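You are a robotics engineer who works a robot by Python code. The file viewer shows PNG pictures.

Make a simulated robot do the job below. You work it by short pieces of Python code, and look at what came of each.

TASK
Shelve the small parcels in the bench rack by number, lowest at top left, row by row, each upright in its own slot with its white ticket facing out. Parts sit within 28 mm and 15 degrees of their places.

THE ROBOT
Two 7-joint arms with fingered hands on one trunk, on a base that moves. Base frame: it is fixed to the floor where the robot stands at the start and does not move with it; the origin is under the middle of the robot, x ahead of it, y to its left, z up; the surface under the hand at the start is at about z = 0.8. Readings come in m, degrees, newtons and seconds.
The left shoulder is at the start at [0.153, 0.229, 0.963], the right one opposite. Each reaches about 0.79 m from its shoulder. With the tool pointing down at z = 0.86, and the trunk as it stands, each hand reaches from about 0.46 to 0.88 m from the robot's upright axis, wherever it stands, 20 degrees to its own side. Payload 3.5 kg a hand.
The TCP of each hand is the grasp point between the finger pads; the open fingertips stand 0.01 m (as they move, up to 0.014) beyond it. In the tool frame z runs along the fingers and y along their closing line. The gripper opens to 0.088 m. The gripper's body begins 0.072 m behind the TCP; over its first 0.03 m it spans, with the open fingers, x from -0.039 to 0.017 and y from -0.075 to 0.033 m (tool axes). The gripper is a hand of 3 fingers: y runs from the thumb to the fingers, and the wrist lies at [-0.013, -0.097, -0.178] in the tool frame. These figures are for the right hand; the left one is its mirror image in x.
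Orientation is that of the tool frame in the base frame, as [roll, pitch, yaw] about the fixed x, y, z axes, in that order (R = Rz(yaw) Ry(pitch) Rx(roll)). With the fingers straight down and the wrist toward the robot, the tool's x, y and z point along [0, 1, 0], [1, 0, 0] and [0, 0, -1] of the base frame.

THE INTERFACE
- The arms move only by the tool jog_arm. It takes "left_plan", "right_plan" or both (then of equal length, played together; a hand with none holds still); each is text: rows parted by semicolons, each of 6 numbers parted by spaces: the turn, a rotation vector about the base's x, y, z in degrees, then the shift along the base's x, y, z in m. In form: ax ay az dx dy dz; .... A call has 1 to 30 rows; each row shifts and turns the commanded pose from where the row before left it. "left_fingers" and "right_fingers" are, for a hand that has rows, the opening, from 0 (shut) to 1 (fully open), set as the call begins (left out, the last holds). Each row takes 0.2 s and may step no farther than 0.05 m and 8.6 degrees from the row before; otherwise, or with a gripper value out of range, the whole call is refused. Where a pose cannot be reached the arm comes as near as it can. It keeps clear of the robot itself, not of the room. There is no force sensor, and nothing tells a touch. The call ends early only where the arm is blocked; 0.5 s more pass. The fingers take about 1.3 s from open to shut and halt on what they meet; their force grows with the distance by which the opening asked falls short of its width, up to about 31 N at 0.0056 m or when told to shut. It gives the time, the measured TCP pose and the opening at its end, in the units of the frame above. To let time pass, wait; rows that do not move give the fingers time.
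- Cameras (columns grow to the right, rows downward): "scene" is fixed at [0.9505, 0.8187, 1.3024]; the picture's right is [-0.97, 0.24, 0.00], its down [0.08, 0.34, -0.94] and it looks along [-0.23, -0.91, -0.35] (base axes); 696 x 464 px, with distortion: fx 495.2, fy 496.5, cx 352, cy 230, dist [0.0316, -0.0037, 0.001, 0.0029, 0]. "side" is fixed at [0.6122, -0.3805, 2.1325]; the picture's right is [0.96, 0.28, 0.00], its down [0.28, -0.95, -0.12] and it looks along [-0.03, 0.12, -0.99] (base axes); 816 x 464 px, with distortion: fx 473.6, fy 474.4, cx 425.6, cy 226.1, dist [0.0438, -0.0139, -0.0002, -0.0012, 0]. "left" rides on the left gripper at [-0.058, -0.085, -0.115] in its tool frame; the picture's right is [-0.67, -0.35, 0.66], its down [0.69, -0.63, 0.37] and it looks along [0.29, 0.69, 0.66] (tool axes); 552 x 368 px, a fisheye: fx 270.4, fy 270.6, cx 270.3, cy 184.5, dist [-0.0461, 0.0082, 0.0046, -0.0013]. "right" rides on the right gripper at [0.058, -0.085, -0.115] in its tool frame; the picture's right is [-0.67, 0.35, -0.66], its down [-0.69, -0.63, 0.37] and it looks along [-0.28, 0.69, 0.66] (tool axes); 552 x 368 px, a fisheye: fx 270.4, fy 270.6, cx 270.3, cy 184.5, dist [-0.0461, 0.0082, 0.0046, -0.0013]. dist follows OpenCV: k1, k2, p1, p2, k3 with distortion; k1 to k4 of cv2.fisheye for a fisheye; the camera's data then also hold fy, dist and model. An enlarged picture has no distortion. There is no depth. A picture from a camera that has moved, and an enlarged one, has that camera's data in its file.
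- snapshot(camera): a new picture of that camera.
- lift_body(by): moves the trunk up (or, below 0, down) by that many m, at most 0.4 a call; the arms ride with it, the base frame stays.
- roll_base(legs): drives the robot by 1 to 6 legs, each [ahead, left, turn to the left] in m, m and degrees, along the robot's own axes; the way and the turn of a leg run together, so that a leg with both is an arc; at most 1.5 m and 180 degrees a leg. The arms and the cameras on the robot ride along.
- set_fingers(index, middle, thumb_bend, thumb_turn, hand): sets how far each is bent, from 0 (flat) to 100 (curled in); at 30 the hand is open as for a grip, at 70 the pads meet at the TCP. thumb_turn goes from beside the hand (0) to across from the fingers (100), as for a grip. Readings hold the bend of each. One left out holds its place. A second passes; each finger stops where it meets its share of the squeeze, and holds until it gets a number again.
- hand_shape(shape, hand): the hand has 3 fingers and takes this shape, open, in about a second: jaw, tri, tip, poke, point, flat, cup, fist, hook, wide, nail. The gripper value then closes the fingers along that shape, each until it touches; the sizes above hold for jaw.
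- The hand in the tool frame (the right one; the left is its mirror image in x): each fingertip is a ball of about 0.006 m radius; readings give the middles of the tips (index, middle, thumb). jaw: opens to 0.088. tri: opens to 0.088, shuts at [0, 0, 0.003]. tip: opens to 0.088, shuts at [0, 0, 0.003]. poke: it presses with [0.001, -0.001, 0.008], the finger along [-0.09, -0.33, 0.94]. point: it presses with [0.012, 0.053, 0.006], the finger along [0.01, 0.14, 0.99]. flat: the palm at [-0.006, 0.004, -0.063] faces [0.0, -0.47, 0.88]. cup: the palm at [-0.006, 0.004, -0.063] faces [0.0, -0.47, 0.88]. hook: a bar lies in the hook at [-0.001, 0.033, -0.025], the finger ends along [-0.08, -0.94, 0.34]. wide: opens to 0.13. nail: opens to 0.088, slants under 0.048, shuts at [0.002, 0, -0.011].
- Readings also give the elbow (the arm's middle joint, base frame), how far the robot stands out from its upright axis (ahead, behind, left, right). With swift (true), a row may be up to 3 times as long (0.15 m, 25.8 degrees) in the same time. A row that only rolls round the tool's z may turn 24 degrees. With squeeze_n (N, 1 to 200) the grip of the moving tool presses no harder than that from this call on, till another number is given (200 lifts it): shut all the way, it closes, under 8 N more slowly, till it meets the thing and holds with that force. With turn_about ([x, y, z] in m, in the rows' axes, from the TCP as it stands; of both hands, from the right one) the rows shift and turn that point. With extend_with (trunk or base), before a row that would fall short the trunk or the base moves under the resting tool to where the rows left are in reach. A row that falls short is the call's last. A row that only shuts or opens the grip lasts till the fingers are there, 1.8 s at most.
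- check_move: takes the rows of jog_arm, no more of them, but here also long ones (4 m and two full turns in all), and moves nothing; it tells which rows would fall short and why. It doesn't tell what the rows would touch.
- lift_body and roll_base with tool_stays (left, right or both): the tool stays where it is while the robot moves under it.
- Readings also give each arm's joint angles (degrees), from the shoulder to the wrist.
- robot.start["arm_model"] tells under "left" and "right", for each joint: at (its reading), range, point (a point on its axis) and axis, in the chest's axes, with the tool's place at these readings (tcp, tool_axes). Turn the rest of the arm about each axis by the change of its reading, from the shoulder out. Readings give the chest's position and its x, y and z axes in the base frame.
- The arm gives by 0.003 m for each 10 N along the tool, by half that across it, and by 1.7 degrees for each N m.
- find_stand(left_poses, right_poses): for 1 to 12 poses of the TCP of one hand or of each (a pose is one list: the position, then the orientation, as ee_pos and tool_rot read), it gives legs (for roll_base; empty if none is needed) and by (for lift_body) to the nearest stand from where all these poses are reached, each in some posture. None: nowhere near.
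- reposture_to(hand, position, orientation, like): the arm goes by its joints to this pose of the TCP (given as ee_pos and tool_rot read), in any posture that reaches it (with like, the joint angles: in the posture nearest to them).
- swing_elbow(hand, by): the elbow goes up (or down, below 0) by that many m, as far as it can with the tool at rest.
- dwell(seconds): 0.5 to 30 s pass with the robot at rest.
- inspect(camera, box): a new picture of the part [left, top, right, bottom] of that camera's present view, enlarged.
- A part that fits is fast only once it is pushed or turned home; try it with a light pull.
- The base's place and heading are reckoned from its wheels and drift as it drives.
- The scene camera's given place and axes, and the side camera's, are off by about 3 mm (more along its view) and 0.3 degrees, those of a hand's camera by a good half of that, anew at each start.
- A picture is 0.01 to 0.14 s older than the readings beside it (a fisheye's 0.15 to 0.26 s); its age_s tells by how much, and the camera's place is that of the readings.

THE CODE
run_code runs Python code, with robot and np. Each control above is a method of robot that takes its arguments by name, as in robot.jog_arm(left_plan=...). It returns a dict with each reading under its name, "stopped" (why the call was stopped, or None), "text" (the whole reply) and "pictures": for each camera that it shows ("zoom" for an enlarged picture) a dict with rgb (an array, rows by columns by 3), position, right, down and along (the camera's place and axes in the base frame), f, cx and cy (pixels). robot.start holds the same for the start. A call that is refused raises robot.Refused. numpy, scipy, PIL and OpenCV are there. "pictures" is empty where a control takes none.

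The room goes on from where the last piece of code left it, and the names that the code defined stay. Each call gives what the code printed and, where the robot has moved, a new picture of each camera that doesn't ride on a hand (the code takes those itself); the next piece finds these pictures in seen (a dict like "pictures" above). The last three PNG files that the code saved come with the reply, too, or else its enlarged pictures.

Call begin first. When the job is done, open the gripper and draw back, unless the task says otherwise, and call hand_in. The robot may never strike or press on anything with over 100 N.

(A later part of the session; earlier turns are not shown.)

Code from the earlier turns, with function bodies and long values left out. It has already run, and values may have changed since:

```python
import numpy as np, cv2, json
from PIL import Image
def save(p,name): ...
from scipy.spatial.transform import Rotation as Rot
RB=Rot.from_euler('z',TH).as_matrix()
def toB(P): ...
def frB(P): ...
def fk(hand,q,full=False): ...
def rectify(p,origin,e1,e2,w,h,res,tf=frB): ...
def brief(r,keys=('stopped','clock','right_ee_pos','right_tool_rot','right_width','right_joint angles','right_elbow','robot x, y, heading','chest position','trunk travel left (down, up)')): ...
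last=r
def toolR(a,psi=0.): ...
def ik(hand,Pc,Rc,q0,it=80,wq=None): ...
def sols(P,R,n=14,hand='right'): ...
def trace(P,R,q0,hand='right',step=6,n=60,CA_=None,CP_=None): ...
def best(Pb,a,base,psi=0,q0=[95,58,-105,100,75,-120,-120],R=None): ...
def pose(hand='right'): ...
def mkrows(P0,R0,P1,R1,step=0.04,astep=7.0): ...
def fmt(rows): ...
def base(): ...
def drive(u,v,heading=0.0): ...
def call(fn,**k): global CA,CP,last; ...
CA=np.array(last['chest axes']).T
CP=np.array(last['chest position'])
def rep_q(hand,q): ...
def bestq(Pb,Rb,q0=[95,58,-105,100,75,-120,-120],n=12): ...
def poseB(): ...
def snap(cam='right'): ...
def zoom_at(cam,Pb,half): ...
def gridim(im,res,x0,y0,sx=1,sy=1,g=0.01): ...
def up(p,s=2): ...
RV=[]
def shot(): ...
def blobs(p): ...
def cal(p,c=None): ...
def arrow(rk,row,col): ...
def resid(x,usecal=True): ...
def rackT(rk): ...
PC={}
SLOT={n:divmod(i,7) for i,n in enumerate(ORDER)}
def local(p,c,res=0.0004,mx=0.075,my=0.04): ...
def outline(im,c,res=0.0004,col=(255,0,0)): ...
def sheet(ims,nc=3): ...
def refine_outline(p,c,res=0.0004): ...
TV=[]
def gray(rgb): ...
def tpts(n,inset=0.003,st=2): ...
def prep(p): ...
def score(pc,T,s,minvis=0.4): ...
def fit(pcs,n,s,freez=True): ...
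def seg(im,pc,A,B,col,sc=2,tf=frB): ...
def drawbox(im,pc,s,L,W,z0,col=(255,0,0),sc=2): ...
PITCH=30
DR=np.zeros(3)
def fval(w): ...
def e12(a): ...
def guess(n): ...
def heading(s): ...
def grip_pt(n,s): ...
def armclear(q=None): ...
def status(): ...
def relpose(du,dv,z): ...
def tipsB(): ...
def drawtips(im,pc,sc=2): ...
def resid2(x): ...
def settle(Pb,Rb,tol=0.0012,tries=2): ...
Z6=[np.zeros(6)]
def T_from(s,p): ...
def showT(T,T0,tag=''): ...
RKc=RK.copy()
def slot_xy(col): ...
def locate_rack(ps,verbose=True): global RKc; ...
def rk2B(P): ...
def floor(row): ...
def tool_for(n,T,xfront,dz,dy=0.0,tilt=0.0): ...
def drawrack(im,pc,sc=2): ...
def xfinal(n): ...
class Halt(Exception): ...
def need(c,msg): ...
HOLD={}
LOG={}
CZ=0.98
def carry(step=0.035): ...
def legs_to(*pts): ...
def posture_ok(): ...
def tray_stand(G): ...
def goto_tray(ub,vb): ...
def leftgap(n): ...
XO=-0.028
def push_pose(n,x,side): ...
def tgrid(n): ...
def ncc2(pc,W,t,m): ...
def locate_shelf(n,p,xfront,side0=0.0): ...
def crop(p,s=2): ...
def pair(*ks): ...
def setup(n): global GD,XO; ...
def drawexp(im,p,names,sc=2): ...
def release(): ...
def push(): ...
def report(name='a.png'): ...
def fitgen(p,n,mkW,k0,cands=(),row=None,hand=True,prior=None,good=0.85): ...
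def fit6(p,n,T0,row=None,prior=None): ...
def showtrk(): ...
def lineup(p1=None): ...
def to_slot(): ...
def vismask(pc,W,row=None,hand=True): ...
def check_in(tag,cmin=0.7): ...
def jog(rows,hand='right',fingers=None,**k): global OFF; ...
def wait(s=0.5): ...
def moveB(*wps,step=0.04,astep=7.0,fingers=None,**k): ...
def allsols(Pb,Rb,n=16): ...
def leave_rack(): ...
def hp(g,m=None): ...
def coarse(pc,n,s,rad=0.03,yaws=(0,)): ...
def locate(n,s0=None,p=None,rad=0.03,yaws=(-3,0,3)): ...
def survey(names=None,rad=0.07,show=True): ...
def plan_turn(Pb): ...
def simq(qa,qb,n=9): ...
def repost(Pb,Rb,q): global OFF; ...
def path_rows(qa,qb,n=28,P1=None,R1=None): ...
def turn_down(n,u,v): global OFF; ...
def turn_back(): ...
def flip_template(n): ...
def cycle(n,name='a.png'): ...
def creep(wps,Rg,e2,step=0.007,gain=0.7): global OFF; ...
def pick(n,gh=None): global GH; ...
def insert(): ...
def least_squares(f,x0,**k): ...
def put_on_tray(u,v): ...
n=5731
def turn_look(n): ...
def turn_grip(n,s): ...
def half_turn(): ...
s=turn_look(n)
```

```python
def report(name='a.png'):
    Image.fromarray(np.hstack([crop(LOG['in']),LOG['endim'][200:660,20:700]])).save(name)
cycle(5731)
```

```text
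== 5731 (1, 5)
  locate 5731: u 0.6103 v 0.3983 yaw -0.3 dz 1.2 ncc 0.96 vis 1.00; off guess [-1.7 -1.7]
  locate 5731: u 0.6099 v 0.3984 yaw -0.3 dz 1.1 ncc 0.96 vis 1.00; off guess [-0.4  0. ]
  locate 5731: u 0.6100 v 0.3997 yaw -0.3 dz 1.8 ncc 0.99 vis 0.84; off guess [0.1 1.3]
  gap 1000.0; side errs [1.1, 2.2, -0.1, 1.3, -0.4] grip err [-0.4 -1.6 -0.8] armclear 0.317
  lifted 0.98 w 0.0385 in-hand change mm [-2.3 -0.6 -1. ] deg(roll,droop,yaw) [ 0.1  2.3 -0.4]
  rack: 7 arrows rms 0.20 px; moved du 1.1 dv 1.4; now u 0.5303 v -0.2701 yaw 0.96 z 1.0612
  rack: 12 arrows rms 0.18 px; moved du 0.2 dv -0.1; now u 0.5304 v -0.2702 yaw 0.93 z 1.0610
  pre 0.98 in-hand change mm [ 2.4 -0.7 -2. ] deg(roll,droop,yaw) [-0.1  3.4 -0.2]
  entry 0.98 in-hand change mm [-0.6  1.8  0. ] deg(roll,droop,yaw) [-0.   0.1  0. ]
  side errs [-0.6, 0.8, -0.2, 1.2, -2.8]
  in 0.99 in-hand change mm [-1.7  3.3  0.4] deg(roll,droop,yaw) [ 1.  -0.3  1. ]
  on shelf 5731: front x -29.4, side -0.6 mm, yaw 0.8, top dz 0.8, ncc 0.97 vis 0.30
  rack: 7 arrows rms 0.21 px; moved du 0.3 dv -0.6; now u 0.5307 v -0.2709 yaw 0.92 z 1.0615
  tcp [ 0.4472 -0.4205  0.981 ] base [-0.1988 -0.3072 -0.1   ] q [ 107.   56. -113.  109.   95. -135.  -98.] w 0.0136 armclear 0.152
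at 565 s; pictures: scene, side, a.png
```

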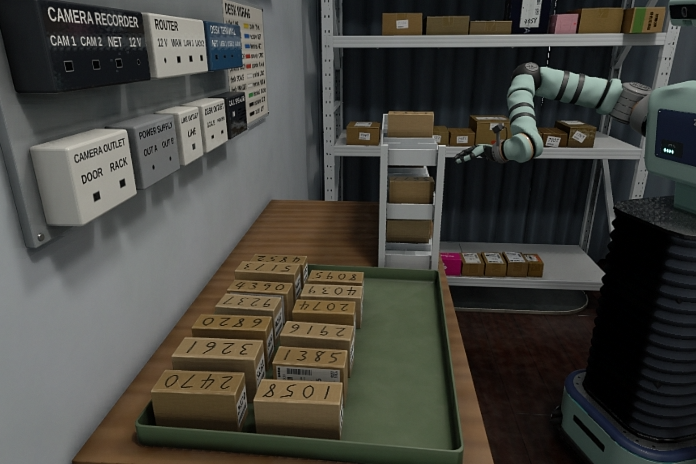

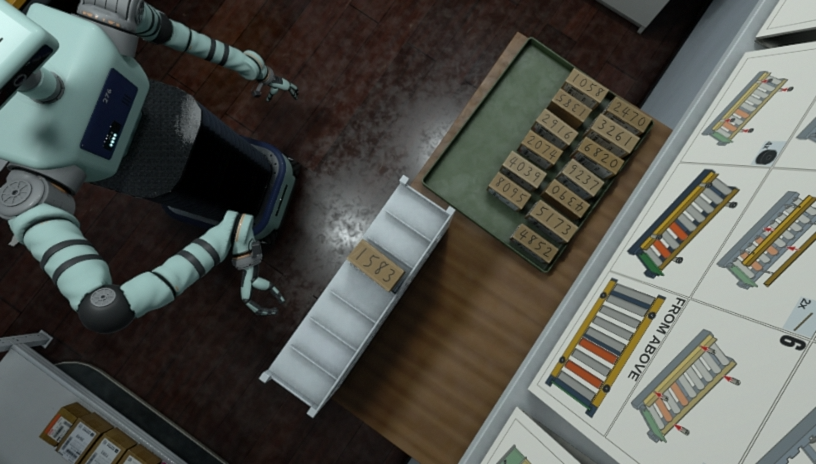

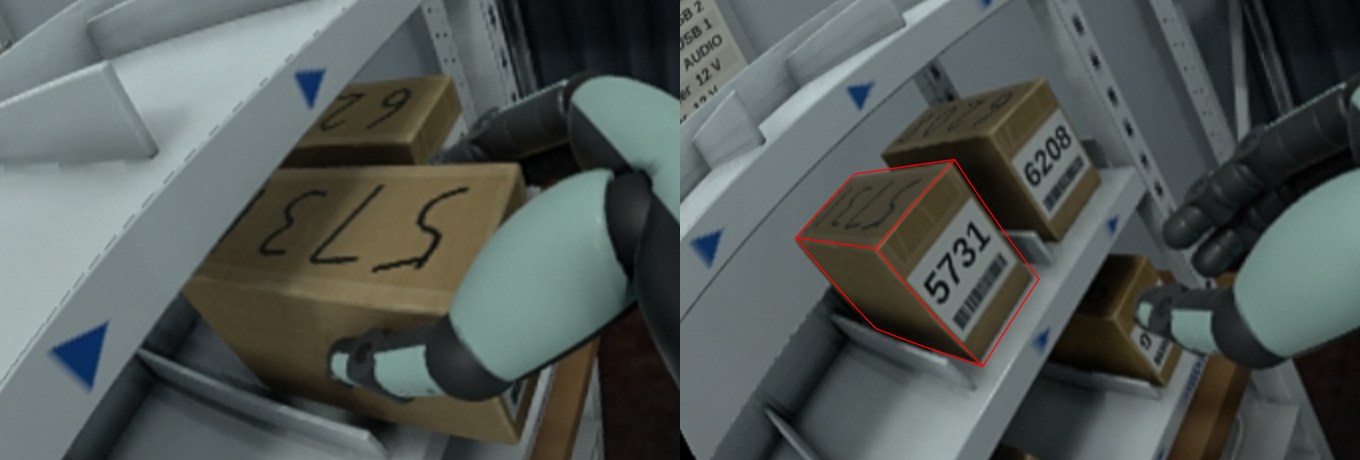

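```python
def tray_stand(G):
    ub=min(G[0]-0.72,0.11); vb=max(G[1]+0.17,0.27 if ub<-0.08 else (0.47 if ub<0.06 else 0.56)); return ub,vb
cycle(8095,'a.png'); cycle(4039,'b.png')
```

```text
== 8095 (2, 3)
  locate 8095: u 0.7523 v 0.1638 yaw -1.0 dz -0.3 ncc 0.95 vis 1.00; off guess [5.7 2.6]
  locate 8095: u 0.7528 v 0.1647 yaw -1.1 dz -1.5 ncc 0.95 vis 1.00; off guess [0.5 0.9]
  locate 8095: u 0.7519 v 0.1643 yaw -1.1 dz -0.2 ncc 0.97 vis 0.86; off guess [-0.9 -0.3]
  gap 21.7; side errs [-0.8, 0.6, 2.4, -1.7, -0.2] grip err [ 1.3 -1.8 -1.6] armclear 0.087
  lifted 0.97 w 0.0373 in-hand change mm [ 1.2  0.6 -1.2] deg(roll,droop,yaw) [-0.3  2.2 -0.5]
  rack: 12 arrows rms 0.63 px; moved du 6.0 dv -4.8; now u 0.5367 v -0.2757 yaw 1.21 z 1.0628
  rack: 20 arrows rms 0.74 px; moved du 0.1 dv 0.2; now u 0.5368 v -0.2755 yaw 1.28 z 1.0625
  pre 0.97 in-hand change mm [ 3.3  0.3 -2. ] deg(roll,droop,yaw) [0.5 4.6 0.7]
  entry 0.98 in-hand change mm [ 0.3  0.2 -0.5] deg(roll,droop,yaw) [ 0.   0.2 -0.2]
  side errs [-0.6, -0.1, -1.1, -0.4, 0.4]
  in 0.99 in-hand change mm [-0.5  0.7 -0.6] deg(roll,droop,yaw) [0.  0.5 0.3]
  on shelf 8095: front x -35.3, side 4.2 mm, yaw 0.3, top dz -0.0, ncc 0.96 vis 0.28
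  rack: 9 arrows rms 0.33 px; moved du -1.4 dv -0.1; now u 0.5354 v -0.2756 yaw 1.24 z 1.0623
  tcp [ 0.4502 -0.2756  0.8562] base [-0.1967 -0.1542  0.4   ] q [  93.   46. -118.   99.   82. -127.  -92.] w 0.0134 armclear 0.149
== 4039 (1, 1)
  locate 4039: u 0.7534 v 0.2284 yaw -0.6 dz 1.6 ncc 0.94 vis 1.00; off guess [ 1.6 -3.4]
  locate 4039: u 0.7521 v 0.2282 yaw -0.6 dz 1.4 ncc 0.94 vis 1.00; off guess [-1.3 -0.2]
  locate 4039: u 0.7525 v 0.2285 yaw -0.7 dz 1.3 ncc 0.97 vis 0.84; off guess [0.4 0.2]
  gap 29.1; side errs [0.1, -0.6, 1.7, -1.5, 0.7] grip err [-0.1  0.1 -0. ] armclear 0.126
  lifted 0.97 w 0.0381 in-hand change mm [ 1.5  0.4 -3.3] deg(roll,droop,yaw) [ 0.1  3.4 -0.1]
  rack: 9 arrows rms 0.41 px; moved du 3.4 dv -3.2; now u 0.5389 v -0.2788 yaw 1.21 z 1.0623
  rack: 17 arrows rms 0.53 px; moved du -0.6 dv 0.5; now u 0.5382 v -0.2783 yaw 1.03 z 1.0619
  pre 0.97 in-hand change mm [ 0.6  2.2 -4.3] deg(roll,droop,yaw) [-1.7  7.2  2. ]
  entry 0.98 in-hand change mm [ 2.5 -2.5  0.4] deg(roll,droop,yaw) [ 2.8 -0.3 -1.7]
  side errs [-0.3, -0.2, -0.7, 1.9, 0.2]
  in 1.00 in-hand change mm [ 2.6 -4.5 -0.1] deg(roll,droop,yaw) [ 1.6 -0.1 -1.2]
  on shelf 4039: front x -31.0, side 3.1 mm, yaw -0.7, top dz 0.1, ncc 0.98 vis 0.27
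  rack: 9 arrows rms 0.29 px; moved du -0.6 dv 0.8; now u 0.5377 v -0.2775 yaw 1.18 z 1.0612
  tcp [ 0.4497 -0.1337  0.9811] base [-0.2071  0.0006 -0.3   ] q [ 105.   60. -112.  110.   89. -133. -101.] w 0.0127 armclear 0.15
at 668 s; pictures: scene, side, a.png, b.png
```

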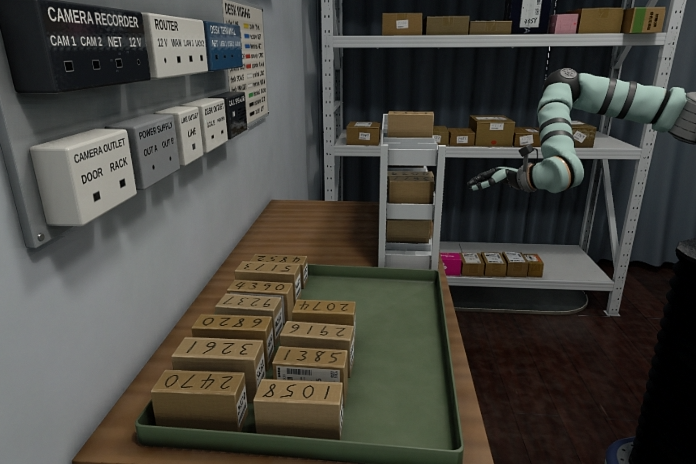

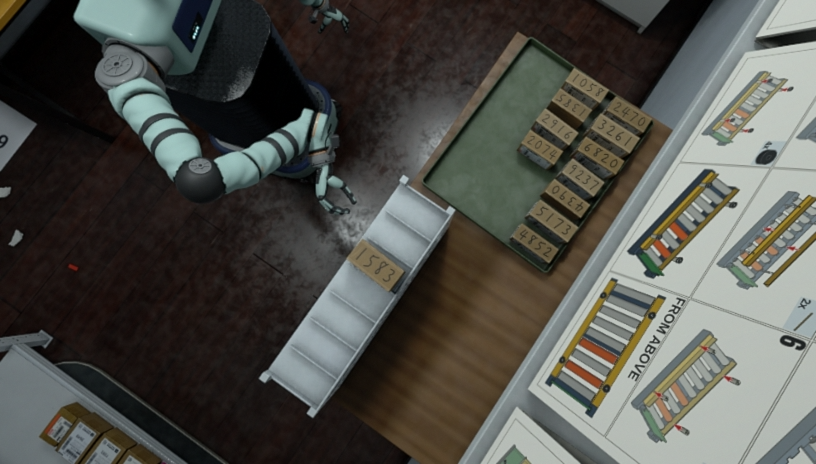

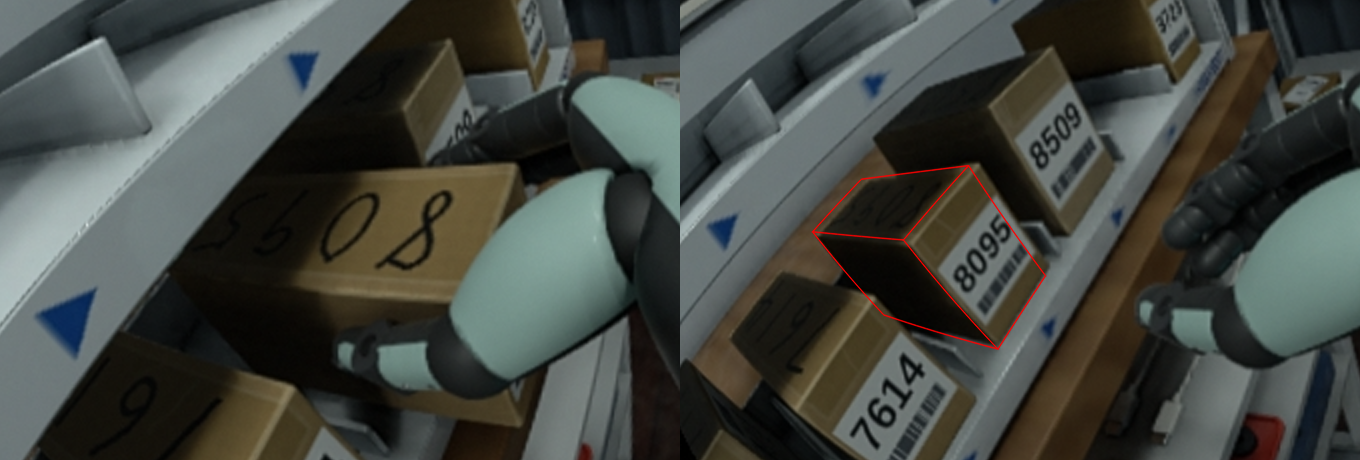

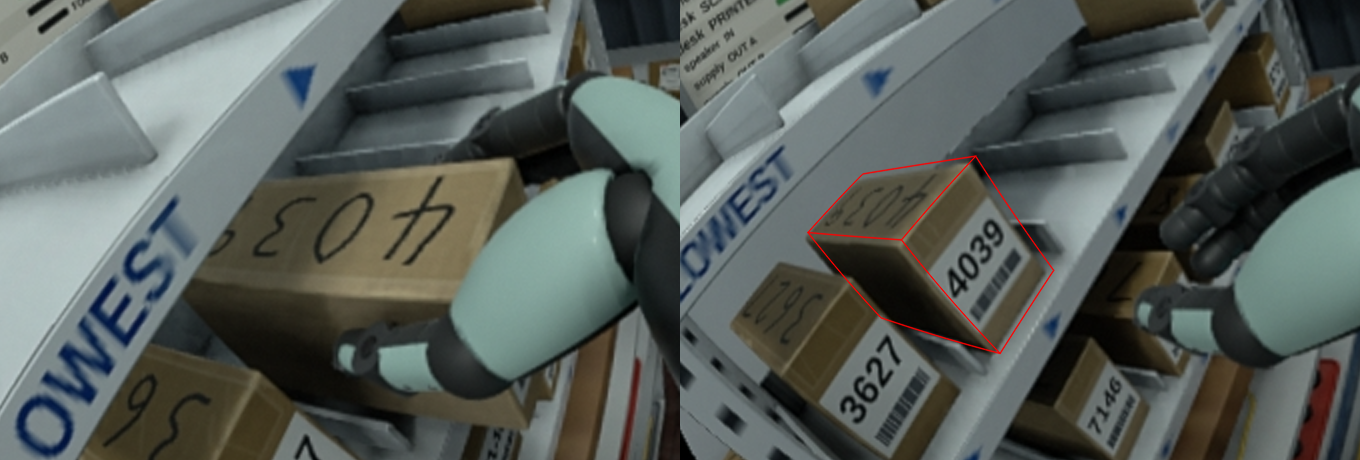

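```python
def UB(): return RKc[0]-0.735
def armclear(q=None):
    q=last['right_joint angles'] if q is None else q
    P,R,pts,axs=fk('right',q,True); pts=toB(CP+(CA@pts.T).T)
    S=np.vstack([np.linspace(pts[i],pts[i+1],8) for i in (2,3,4,5)])
    d0=np.array([RKc[0]-0.523-0.005,RKc[1]+0.268,0])
    lo=np.array([0.523,-0.535,0.8])+d0; hi=np.array([0.675,-0.002,1.145])+d0
    return float(round(np.linalg.norm(np.maximum(0,np.maximum(lo-S,S-hi)),axis=1).min()-0.055,3))
def goto_tray(ub,vb):
    b=base()
    if b[1]<0.25 or abs(b[0]-UB())<0.03: legs_to((UB(),vb),(ub,vb)) if ub>UB()+0.1 else legs_to((UB(),max(b[1],0.15)),(ub,vb))
    else: legs_to((ub,vb))
def tray_stand(G):
    ub=min(G[0]-0.72,0.11+DR[0]); k=G[0]-DR[0]; vb=max(G[1]+0.17,DR[1]+(0.27 if k<0.65 else (0.47 if k<0.79 else 0.57))); return ub,vb
def to_slot():
    n=HOLD['n']; T=HOLD['T']; L=PC[n]['L']; row,col=SLOT[n]
    dy=HOLD['dy']={0:-0.005,6:0.005}.get(col,0.0)
    Pi,Ri=tool_for(n,T,-L-0.022,0.008,dy); b=base()
    legs_to((UB(),b[1]),(UB(),Pi[1]+0.14))
    moveB((relpose(0.585,-0.07 if col else -0.12,Pi[2]+0.005),toolR(PITCH-4)),step=0.03); wait(); posture_ok()
    lineup()
cycle(2074,'a.png'); cycle(2916,'b.png')
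```

```text
== 2074 (0, 3)
  move error [ 0.0057 -0.0004 -0.005 ] 0.2
  locate 2074: u 0.7592 v 0.3045 yaw 0.4 dz 1.2 ncc 0.94 vis 1.00; off guess [ 0.8 -0.7]
  locate 2074: u 0.7593 v 0.3055 yaw 0.6 dz 1.3 ncc 0.92 vis 1.00; off guess [0.1 1. ]
  locate 2074: u 0.7588 v 0.3049 yaw 0.6 dz 2.2 ncc 0.97 vis 0.82; off guess [-0.5 -0.6]
  gap 30.3; side errs [0.4, -0.8, -0.9, 1.4, -0.0] grip err [-0.3  0.7 -0.7] armclear 0.174
  lifted 0.97 w 0.0334 in-hand change mm [ 0.2  3.7 -0.3] deg(roll,droop,yaw) [-0.5  0.2 -0.1]
  rack: 5 arrows rms 0.54 px; moved du -2.6 dv 0.7; now u 0.5351 v -0.2768 yaw 0.81 z 1.0619
  rack: 10 arrows rms 0.63 px; moved du -0.1 dv 0.2; now u 0.5350 v -0.2766 yaw 0.70 z 1.0614
  pre 0.96 in-hand change mm [ 0.1  1.5 -2.2] deg(roll,droop,yaw) [ 0.3  4.7 -0.4]
  entry 0.95 in-hand change mm [ 4.3 -0.2 -0.5] deg(roll,droop,yaw) [ 0.3 -0.1  0.5]
Traceback (most recent call last):
  File "code56", line 6, in cycle
    need(n not in TURNED,'ticket to the wall'); print('==',n,SLOT[n]); setup(n); pick(n); to_slot(); insert(); push(); report(name); status()
                                                                                                     ~~~~~~^^
  File "code57", line 40, in insert
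    er=creep([tool_for(n,T,x,0.008,dy)[0] for x in (-L-0.005,-L+0.008,-L+0.028)],R,e2,step=0.01); wait(); check_in('entry')
                                                                                                          ~~~~~~~~^^^^^^^^^
  File "code46", line 12, in check_in
    d=T[:3,:3].T@(T1[:3,3]-T[:3,3]); need(c>cmin and abs(d[0])<0.004 and np.linalg.norm(d)<0.008,'parcel caught '+tag)
                                     ~~~~^^^^^^^^^^^^^^^^^^^^^^^^^^^^^^^^^^^^^^^^^^^^^^^^^^^^^^^^^^^^^^^^^^^^^^^^^^^^^
  File "code37", line 4, in need
    if not c: raise Halt(msg)
              ^^^^^^^^^^^^^^^
Halt: parcel caught entry
at 701 s; pictures: scene, side, 817_zoom.png
```

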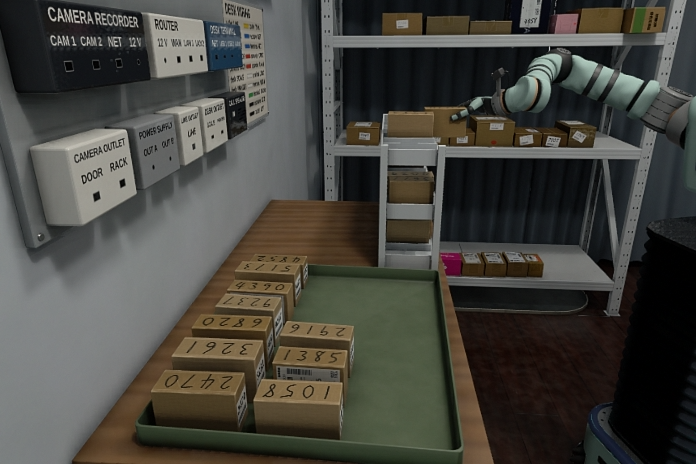

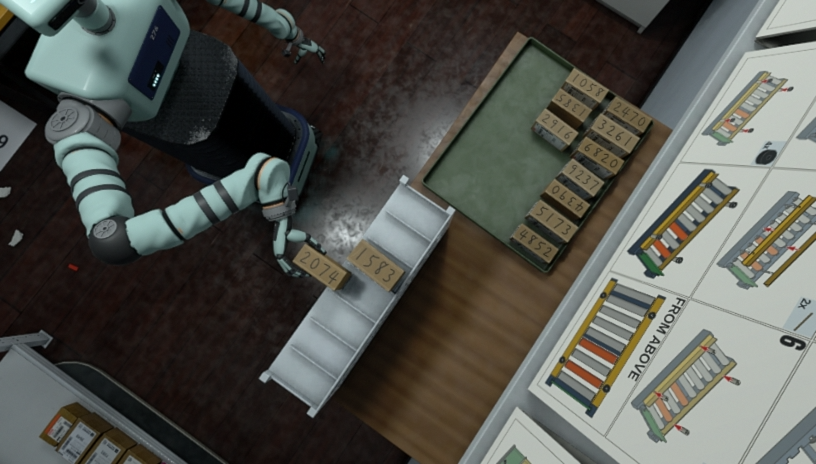

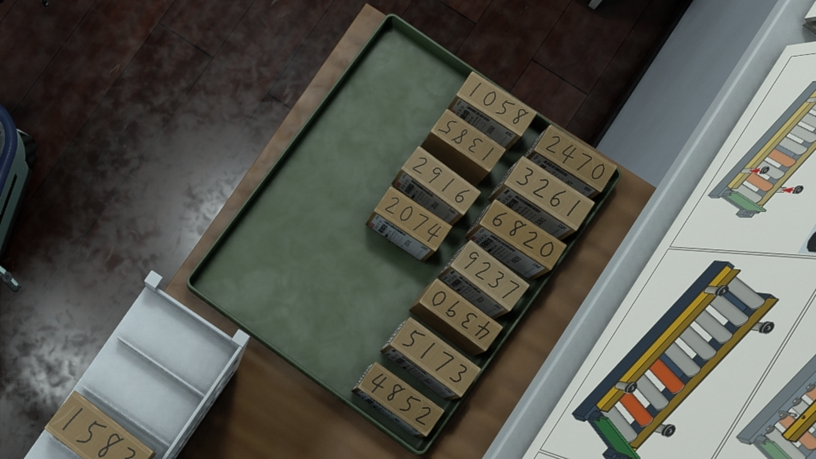

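```python
def camtool(p):
    M=RB.T@np.array([p['right'],p['down'],p['along']]).T
    return p['R'].T@(toB(p['position'])-p['tcp']),p['R'].T@M
allp=RV+TV+[v for v in LOG.values() if isinstance(v,dict)]
cs=[camtool(p) for p in allp]; Rm=Rot.from_matrix([c[1] for c in cs]).mean().as_matrix()
for c in cs: print(np.round(c[0]*1e3,1),np.round(Rot.from_matrix(c[1]@Rm.T).as_rotvec(degrees=True),2))
r=robot.snapshot(camera='right'); print(r.keys()); print(r['text'])
Image.fromarray(np.hstack([LOG['pre'][200:660,120:800],crop(LOG['in'])])).save('a.png')
save(zoom_at('side',poseB()[0]+[0.04,0,-0.02],45),'b.png')
```

```text
[  57.4  -85.3 -115.4] [ 0.04  0.05 -0.  ]
[  58.   -86.4 -114.4] [ 0.04 -0.06  0.11]
[  55.4  -85.8 -114.5] [-0.07 -0.03  0.1 ]
[  57.2  -85.1 -115.6] [ 0.06 -0.06  0.01]
[  59.1  -85.5 -116.1] [-0.1  -0.07  0.01]
[  56.9  -85.3 -114.8] [-0.22 -0.03 -0.03]
[  55.3  -84.9 -113.7] [-0.17  0.09 -0.  ]
[  57.   -84.2 -114.2] [0.06 0.01 0.07]
[  56.3  -85.2 -116.1] [ 0.04 -0.   -0.07]
[  57.   -85.6 -114.6] [-0.01  0.02 -0.03]
[  57.6  -87.3 -114.7] [-0.01  0.03 -0.04]
[  57.3  -86.3 -114.2] [ 0.05  0.03 -0.07]
[  55.3  -85.5 -115.3] [ 0.24  0.08 -0.12]
[  56.4  -85.7 -114.8] [-0.05 -0.01  0.01]
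[  59.   -85.6 -114. ] [ 0.01 -0.07  0.02]
[  57.1  -84.3 -117.1] [0.07 0.01 0.04]
dict_keys(['stopped', 'text', 'taken', 'pictures'])
taken
at 701 s; pictures: a.png, b.png
```

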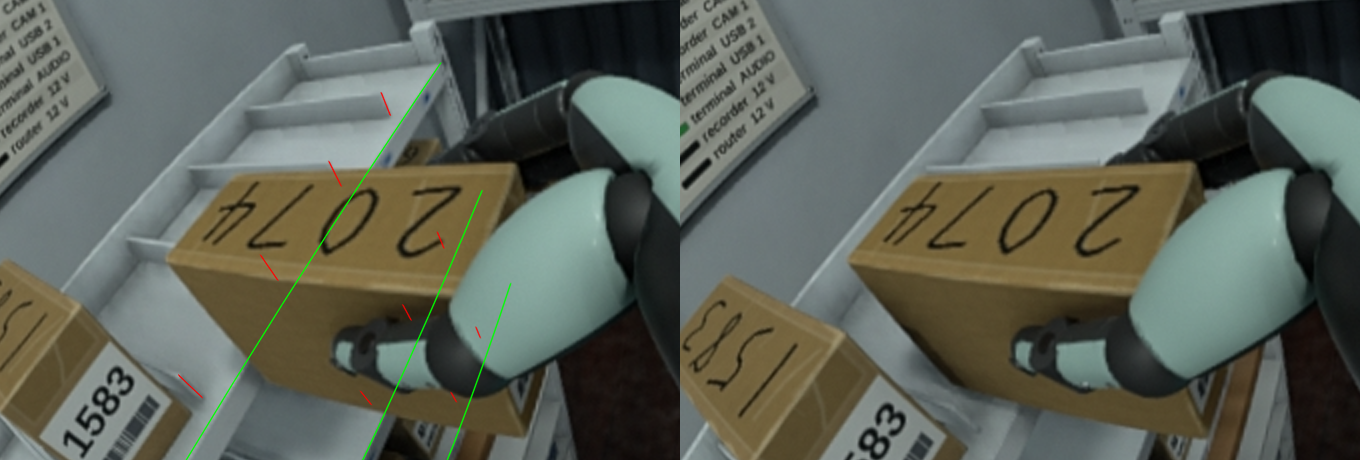

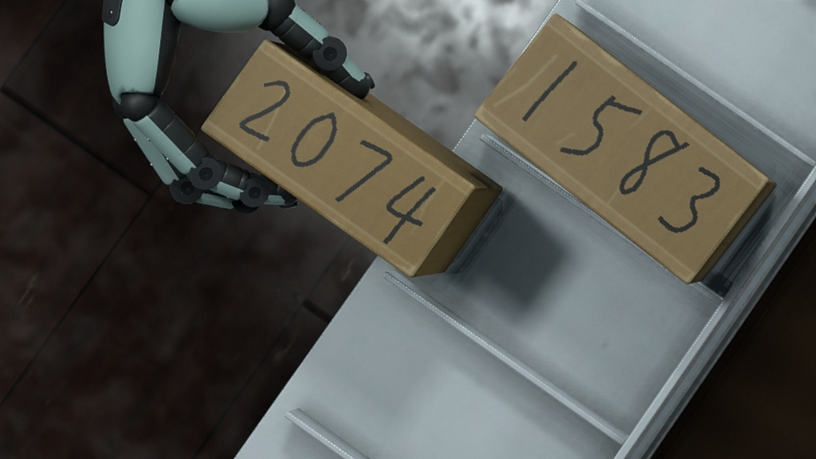

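```python
CT=np.mean([c[0] for c in cs],0); CR=Rm
def shot():
    p=snap(); M=RB.T@np.array([p['right'],p['down'],p['along']]).T; U_,_,V_=np.linalg.svd(M); R=U_@V_@CR.T
    p['R']=R; p['tcp']=toB(p['position'])-R@CT; p['base']=base(); return p
def insert_rest():
    n=HOLD['n']; T=HOLD['T']; dy=HOLD['dy']; e2=np.array([0,1.,0]); R=tool_for(n,T,0,0)[1]
    er=creep([tool_for(n,T,x,0.007,dy)[0] for x in (XO-0.018,XO)],R,e2,step=0.01,gain=0.5); wait(); check_in('in',0.6); release()
p=shot(); T1,c=fit6(p,2074,HOLD['T']); showT(T1,HOLD['T0'],'%.2f'%c); HOLD['T']=T1
insert_rest(); push(); report('a.png'); cycle(2916,'b.png')
```

```text
0.95 in-hand change mm [ 2.2  1.5 -1.8] deg(roll,droop,yaw) [ 0.8  5.1 -0.4]
  in 0.96 in-hand change mm [-0.2  0.5 -0.1] deg(roll,droop,yaw) [-0.4  0.5  0.1]
  on shelf 2074: front x -30.6, side -0.0 mm, yaw -0.2, top dz 1.2, ncc 0.87 vis 1.00
  rack: 7 arrows rms 0.35 px; moved du -1.6 dv -0.3; now u 0.5333 v -0.2769 yaw 1.03 z 1.0609
  on shelf 2074: front x 14.3, side -0.3 mm, yaw -0.3, top dz 1.7, ncc 0.81 vis 1.00
== 2916 (0, 5)
  locate 2916: u 0.7606 v 0.3724 yaw -2.7 dz 2.4 ncc 0.93 vis 1.00; off guess [-1.1 -4.7]
  locate 2916: u 0.7607 v 0.3728 yaw -2.9 dz 1.5 ncc 0.93 vis 1.00; off guess [0.1 0.4]
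  locate 2916: u 0.7604 v 0.3712 yaw -2.9 dz 2.0 ncc 0.97 vis 0.83; off guess [-0.2 -1.6]
  gap 29.0; side errs [-0.1, -0.1, -0.2, 0.1, 0.6] grip err [-1.2  3.2 -0.1] armclear 0.261
  lifted 0.96 w 0.0335 in-hand change mm [ 0.5  1.5 -1.3] deg(roll,droop,yaw) [-0.2  2.9 -0.4]
  rack: 5 arrows rms 0.35 px; moved du 3.3 dv -6.9; now u 0.5366 v -0.2839 yaw 1.13 z 1.0616
  rack: 7 arrows rms 1.27 px; moved du -0.9 dv 0.4; now u 0.5357 v -0.2835 yaw 0.89 z 1.0618
  pre 0.96 in-hand change mm [ 2.4  1.7 -3. ] deg(roll,droop,yaw) [-0.1  7.2 -0.3]
  entry 0.95 in-hand change mm [ 0.1  0.1 -0.1] deg(roll,droop,yaw) [-0.1  0.5  0.1]
  side errs [-0.1, 0.9, -1.2, 0.6, 0.5]
  in 0.95 in-hand change mm [ 0.2 -0.6  0.4] deg(roll,droop,yaw) [ 1.5  0.8 -0.8]
  on shelf 2916: front x -29.6, side 1.3 mm, yaw -0.3, top dz 1.5, ncc 0.89 vis 1.00
  rack: 3 arrows rms 0.09 px; moved du -2.6 dv 0.7; now u 0.5331 v -0.2828 yaw 1.18 z 1.0613
  on shelf 2916: front x 10.7, side -0.9 mm, yaw 0.8, top dz 2.2, ncc 0.85 vis 1.00
  tcp [ 0.45   -0.4335  1.1216] base [-0.2062 -0.2908 -0.1   ] q [ 120.   70. -104.  111.  105. -137. -121.] w 0.0114 armclear 0.153
at 766 s; pictures: scene, side, a.png, b.png
```

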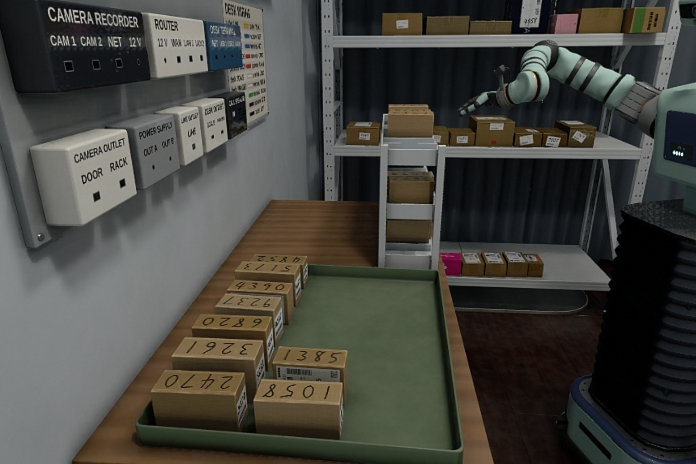

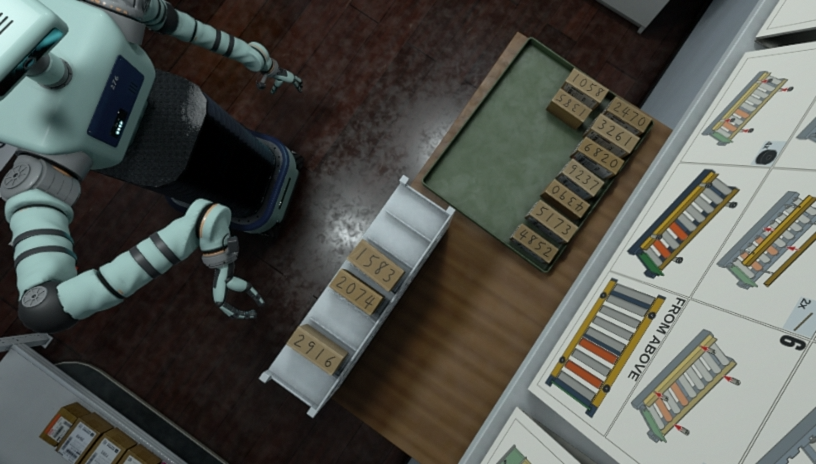

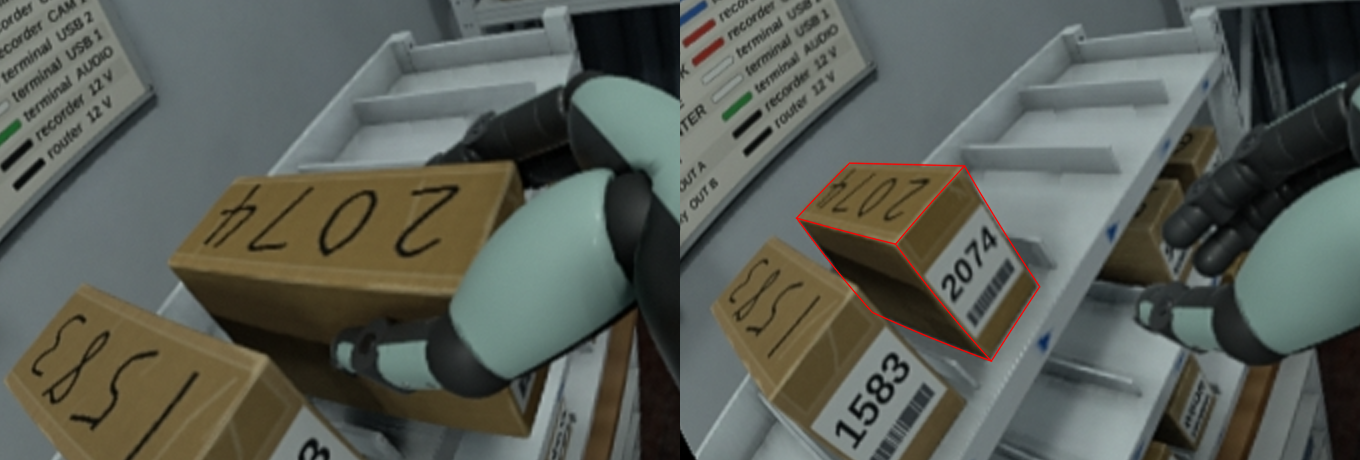

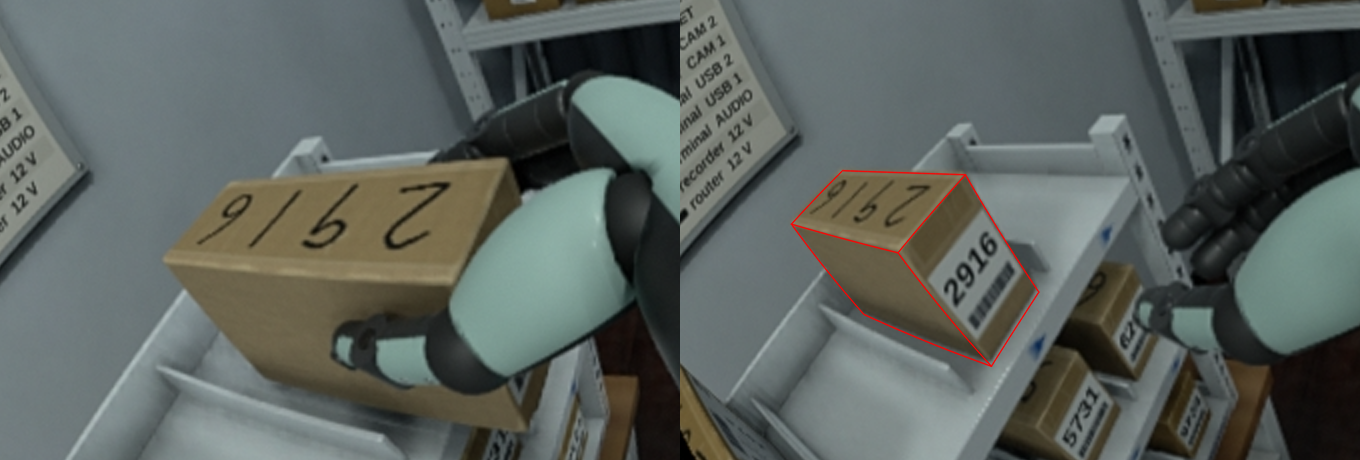

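```python
n=1385
s=turn_look(n); turn_grip(n,s)
legs_to((DR[0]-0.015,0.53+DR[1])); wait(); status()
P,R=poseB(); moveB((relpose(0.61,-0.115,1.012),R),step=0.02)
half_turn(); turn_down(n,0.61+DR[0],0.40+DR[1]); turn_back(); flip_template(n)
Image.fromarray(pair('lift','now')).save('a.png'); print(DR)
```

```text
tcp [0.72   0.4468 0.9176] base [0.1258 0.5647 1.1   ] q [ 101.   57.  -98.   86.  138. -133. -153.] w 0.0568 armclear 0.273
  locate 1385: u 0.7594 v 0.4474 yaw -0.9 dz 2.3 ncc 0.98 vis 0.99; off guess [-1.5  0.5]
  locate 1385: u 0.7588 v 0.4466 yaw -0.9 dz 2.6 ncc 0.99 vis 0.70; off guess [-0.6 -0.8]
  side errs [0.8, -0.1, 0.1, 0.0]
  locate 1385: u 0.7602 v 0.4456 yaw -0.8 dz 2.6 ncc 0.99 vis 0.44; off guess [ 1.5 -1. ]
  tcp [0.7588 0.4448 1.0095] base [0.1258 0.5647 1.1   ] q [ 110.   57.  -99.   74.  148. -144. -158.] w 0.0305 armclear 0.295
  tcp [0.6227 0.3918 1.0093] base [-0.0156  0.5169 -0.    ] q [ 110.   57.  -99.   75.  148. -144. -158.] w 0.0305 armclear 0.262
  to [ 81.  79. -60.  83. 149. -85. -27.] range [0.5899 0.3971 0.9848] [0.5948 0.4059 1.02  ] tilt 25.0 clear [0.262, 0.227, 0.197, 0.173, 0.15]
  tcp [0.5954 0.3976 1.0191] base [-0.0156  0.5169 -0.    ] q [103.  84. -93.  85. 160. -74. -39.] w 0.03 armclear 0.167
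  tcp [0.5957 0.3987 1.0193] base [-0.0156  0.5169 -0.    ] q [ 67.  74. -36.  84. 142. -98. -16.] w 0.03 armclear 0.148
  tcp [0.6133 0.3879 0.8693] base [-0.0156  0.5169 -0.    ] q [ 52.  64. -34.  77. 129. -86. -34.] w 0.0296 armclear 0.151
  tcp [0.5829 0.3966 1.0181] base [-0.0156  0.5169 -0.    ] q [ 65.  75. -34.  88. 142. -97. -15.] w 0.0585 armclear 0.147
  back [ 117.   65. -109.  116.  114. -132. -116.] [0.5722 0.3969 0.9822] [0.5845 0.4119 1.0213]
  tcp [0.5846 0.396  1.0211] base [-0.0156  0.5169 -0.    ] q [ 119.   65. -110.  118.  116. -133. -115.] w 0.0587 armclear 0.25
[ 0.0053 -0.01    0.    ]
at 814 s; pictures: scene, side, a.png
```

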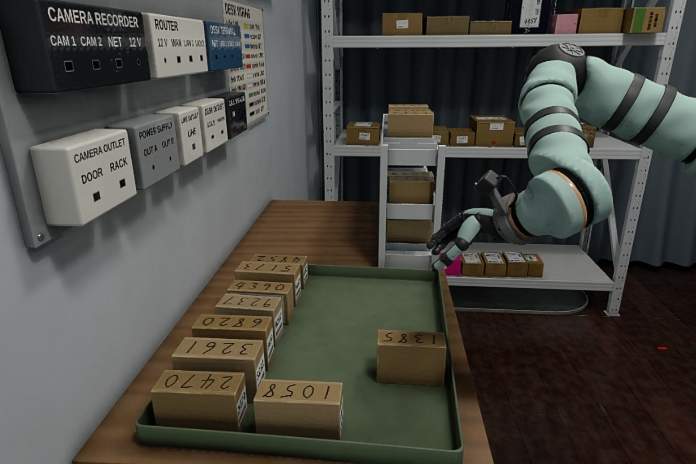

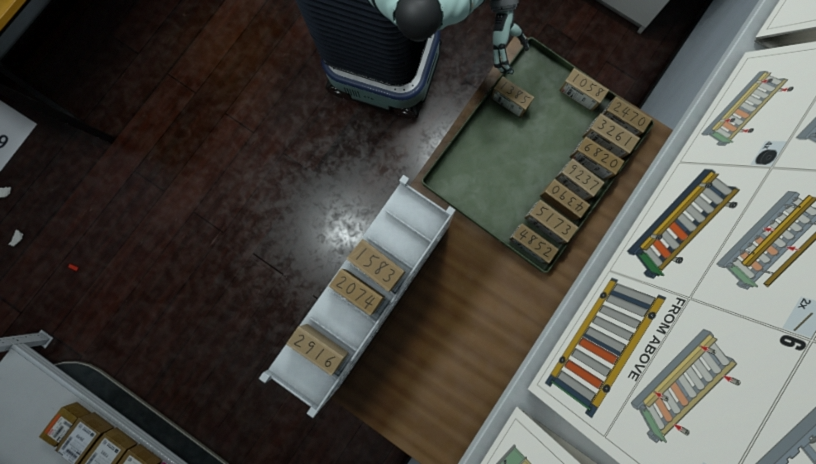

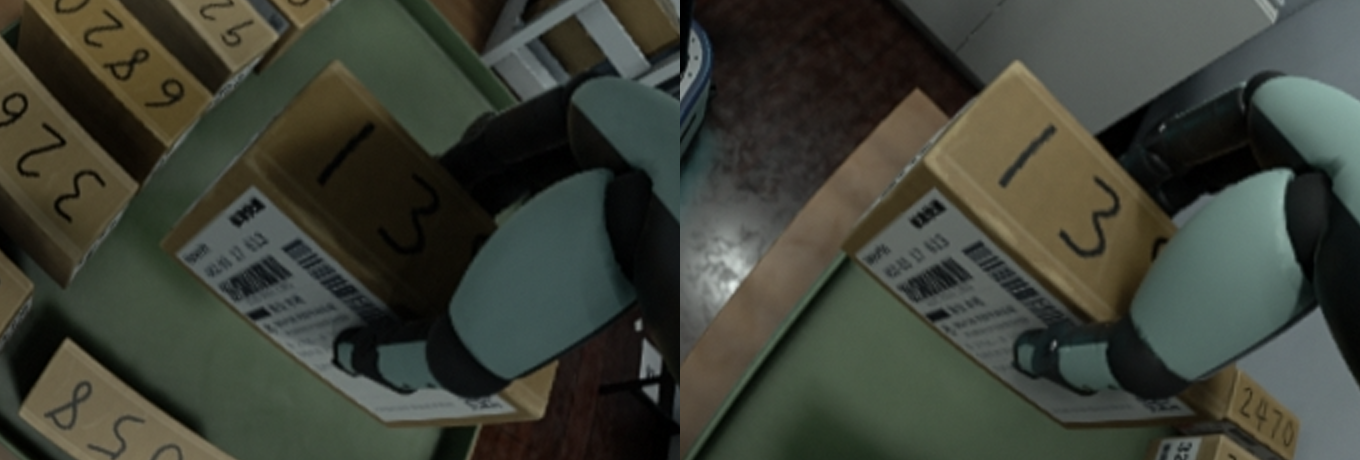

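```python
cycle(1385,'a.png'); cycle(1058,'b.png')
```

```text
== 1385 (0, 1)
  locate 1385: u 0.6123 v 0.3874 yaw 0.2 dz 2.0 ncc 0.94 vis 1.00; off guess [-3.  -2.6]
  locate 1385: u 0.6128 v 0.3855 yaw 0.4 dz 2.8 ncc 0.95 vis 1.00; off guess [ 0.5 -1.9]
  locate 1385: u 0.6123 v 0.3874 yaw 0.3 dz 2.3 ncc 0.98 vis 0.82; off guess [-0.4  1.9]
  gap 1000.0; side errs [-0.6, 0.2, -1.7, 1.5, -1.5] grip err [ 0.3 -3.7  0.6] armclear 0.32
  lifted 0.98 w 0.0318 in-hand change mm [ 0.8 -0.6 -0.2] deg(roll,droop,yaw) [-0.3  1.4  0.5]
  rack: 3 arrows rms 0.06 px; moved du 5.6 dv 3.9; now u 0.5387 v -0.2789 yaw 1.11 z 1.0617
  rack: 6 arrows rms 0.17 px; moved du 0.1 dv 0.2; now u 0.5388 v -0.2787 yaw 1.05 z 1.0618
  pre 0.97 in-hand change mm [ 1.6 -1.  -0.6] deg(roll,droop,yaw) [ 1.4  4.  -0.7]
  entry 0.98 in-hand change mm [ 0.   1.2 -0.8] deg(roll,droop,yaw) [-2.   1.5  0.9]
  side errs [1.0, -0.8, -0.9, 0.6, -0.4]
  in 0.98 in-hand change mm [ 0.1  1.2 -0.8] deg(roll,droop,yaw) [-2.   1.8  0.9]
  on shelf 1385: front x -30.9, side 0.7 mm, yaw -0.5, top dz 2.2, ncc 0.91 vis 1.00
  rack: 6 arrows rms 0.26 px; moved du -0.8 dv -2.5; now u 0.5380 v -0.2812 yaw 1.15 z 1.0613
  on shelf 1385: front x 14.4, side 3.2 mm, yaw 0.8, top dz 2.2, ncc 0.87 vis 1.00
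  tcp [ 0.4484 -0.1381  1.1231] base [-0.2051 -0.0217 -0.3   ] q [ 122.   66. -103.  109.  108. -139. -119.] w 0.0122 armclear 0.16
== 1058 (0, 0)
  locate 1058: u 0.7664 v 0.5124 yaw 0.9 dz 2.8 ncc 0.91 vis 1.00; off guess [ 4.3 -6. ]
  locate 1058: u 0.7657 v 0.5130 yaw 0.9 dz 2.4 ncc 0.92 vis 1.00; off guess [-0.7  0.7]
  locate 1058: u 0.7653 v 0.5133 yaw 0.9 dz 3.3 ncc 0.97 vis 0.89; off guess [-0.4  0.3]
  gap 1000.0; side errs [1.4, 1.6, -0.6, 0.2, -0.9] grip err [ 0.4 -0.2  0.3] armclear 0.386
  lifted 0.96 w 0.0331 in-hand change mm [ 0.9 -0.2 -1. ] deg(roll,droop,yaw) [0.3 1.7 0. ]
  rack: 3 arrows rms 0.14 px; moved du 3.3 dv -3.5; now u 0.5414 v -0.2847 yaw 1.13 z 1.0619
  rack: 6 arrows rms 0.16 px; moved du -0.3 dv -0.1; now u 0.5411 v -0.2848 yaw 1.15 z 1.0620
  pre 0.96 in-hand change mm [ 1.3  1.  -2.6] deg(roll,droop,yaw) [-0.2  4.7  0.5]
  entry 0.95 in-hand change mm [ 0.2 -0.2  0.2] deg(roll,droop,yaw) [ 0.6  0.4 -0.4]
  side errs [-1.5, 1.0, 1.5, -0.3, -2.0]
  in 0.96 in-hand change mm [ 0.4 -0.3 -0.1] deg(roll,droop,yaw) [ 0.4  0.9 -0.4]
  on shelf 1058: front x -33.3, side -5.8 mm, yaw 0.6, top dz 0.6, ncc 0.88 vis 1.00
  rack: 4 arrows rms 0.14 px; moved du -0.4 dv -1.9; now u 0.5407 v -0.2867 yaw 1.10 z 1.0617
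  on shelf 1058: front x 11.7, side -1.3 mm, yaw 0.9, top dz 1.8, ncc 0.85 vis 1.00
  tcp [ 0.4502 -0.0805  1.123 ] base [-0.1959  0.0628 -0.3   ] q [ 121.   70. -103.  113.  108. -140. -118.] w 0.0117 armclear 0.161
at 911 s; pictures: scene, side, a.png, b.png
```

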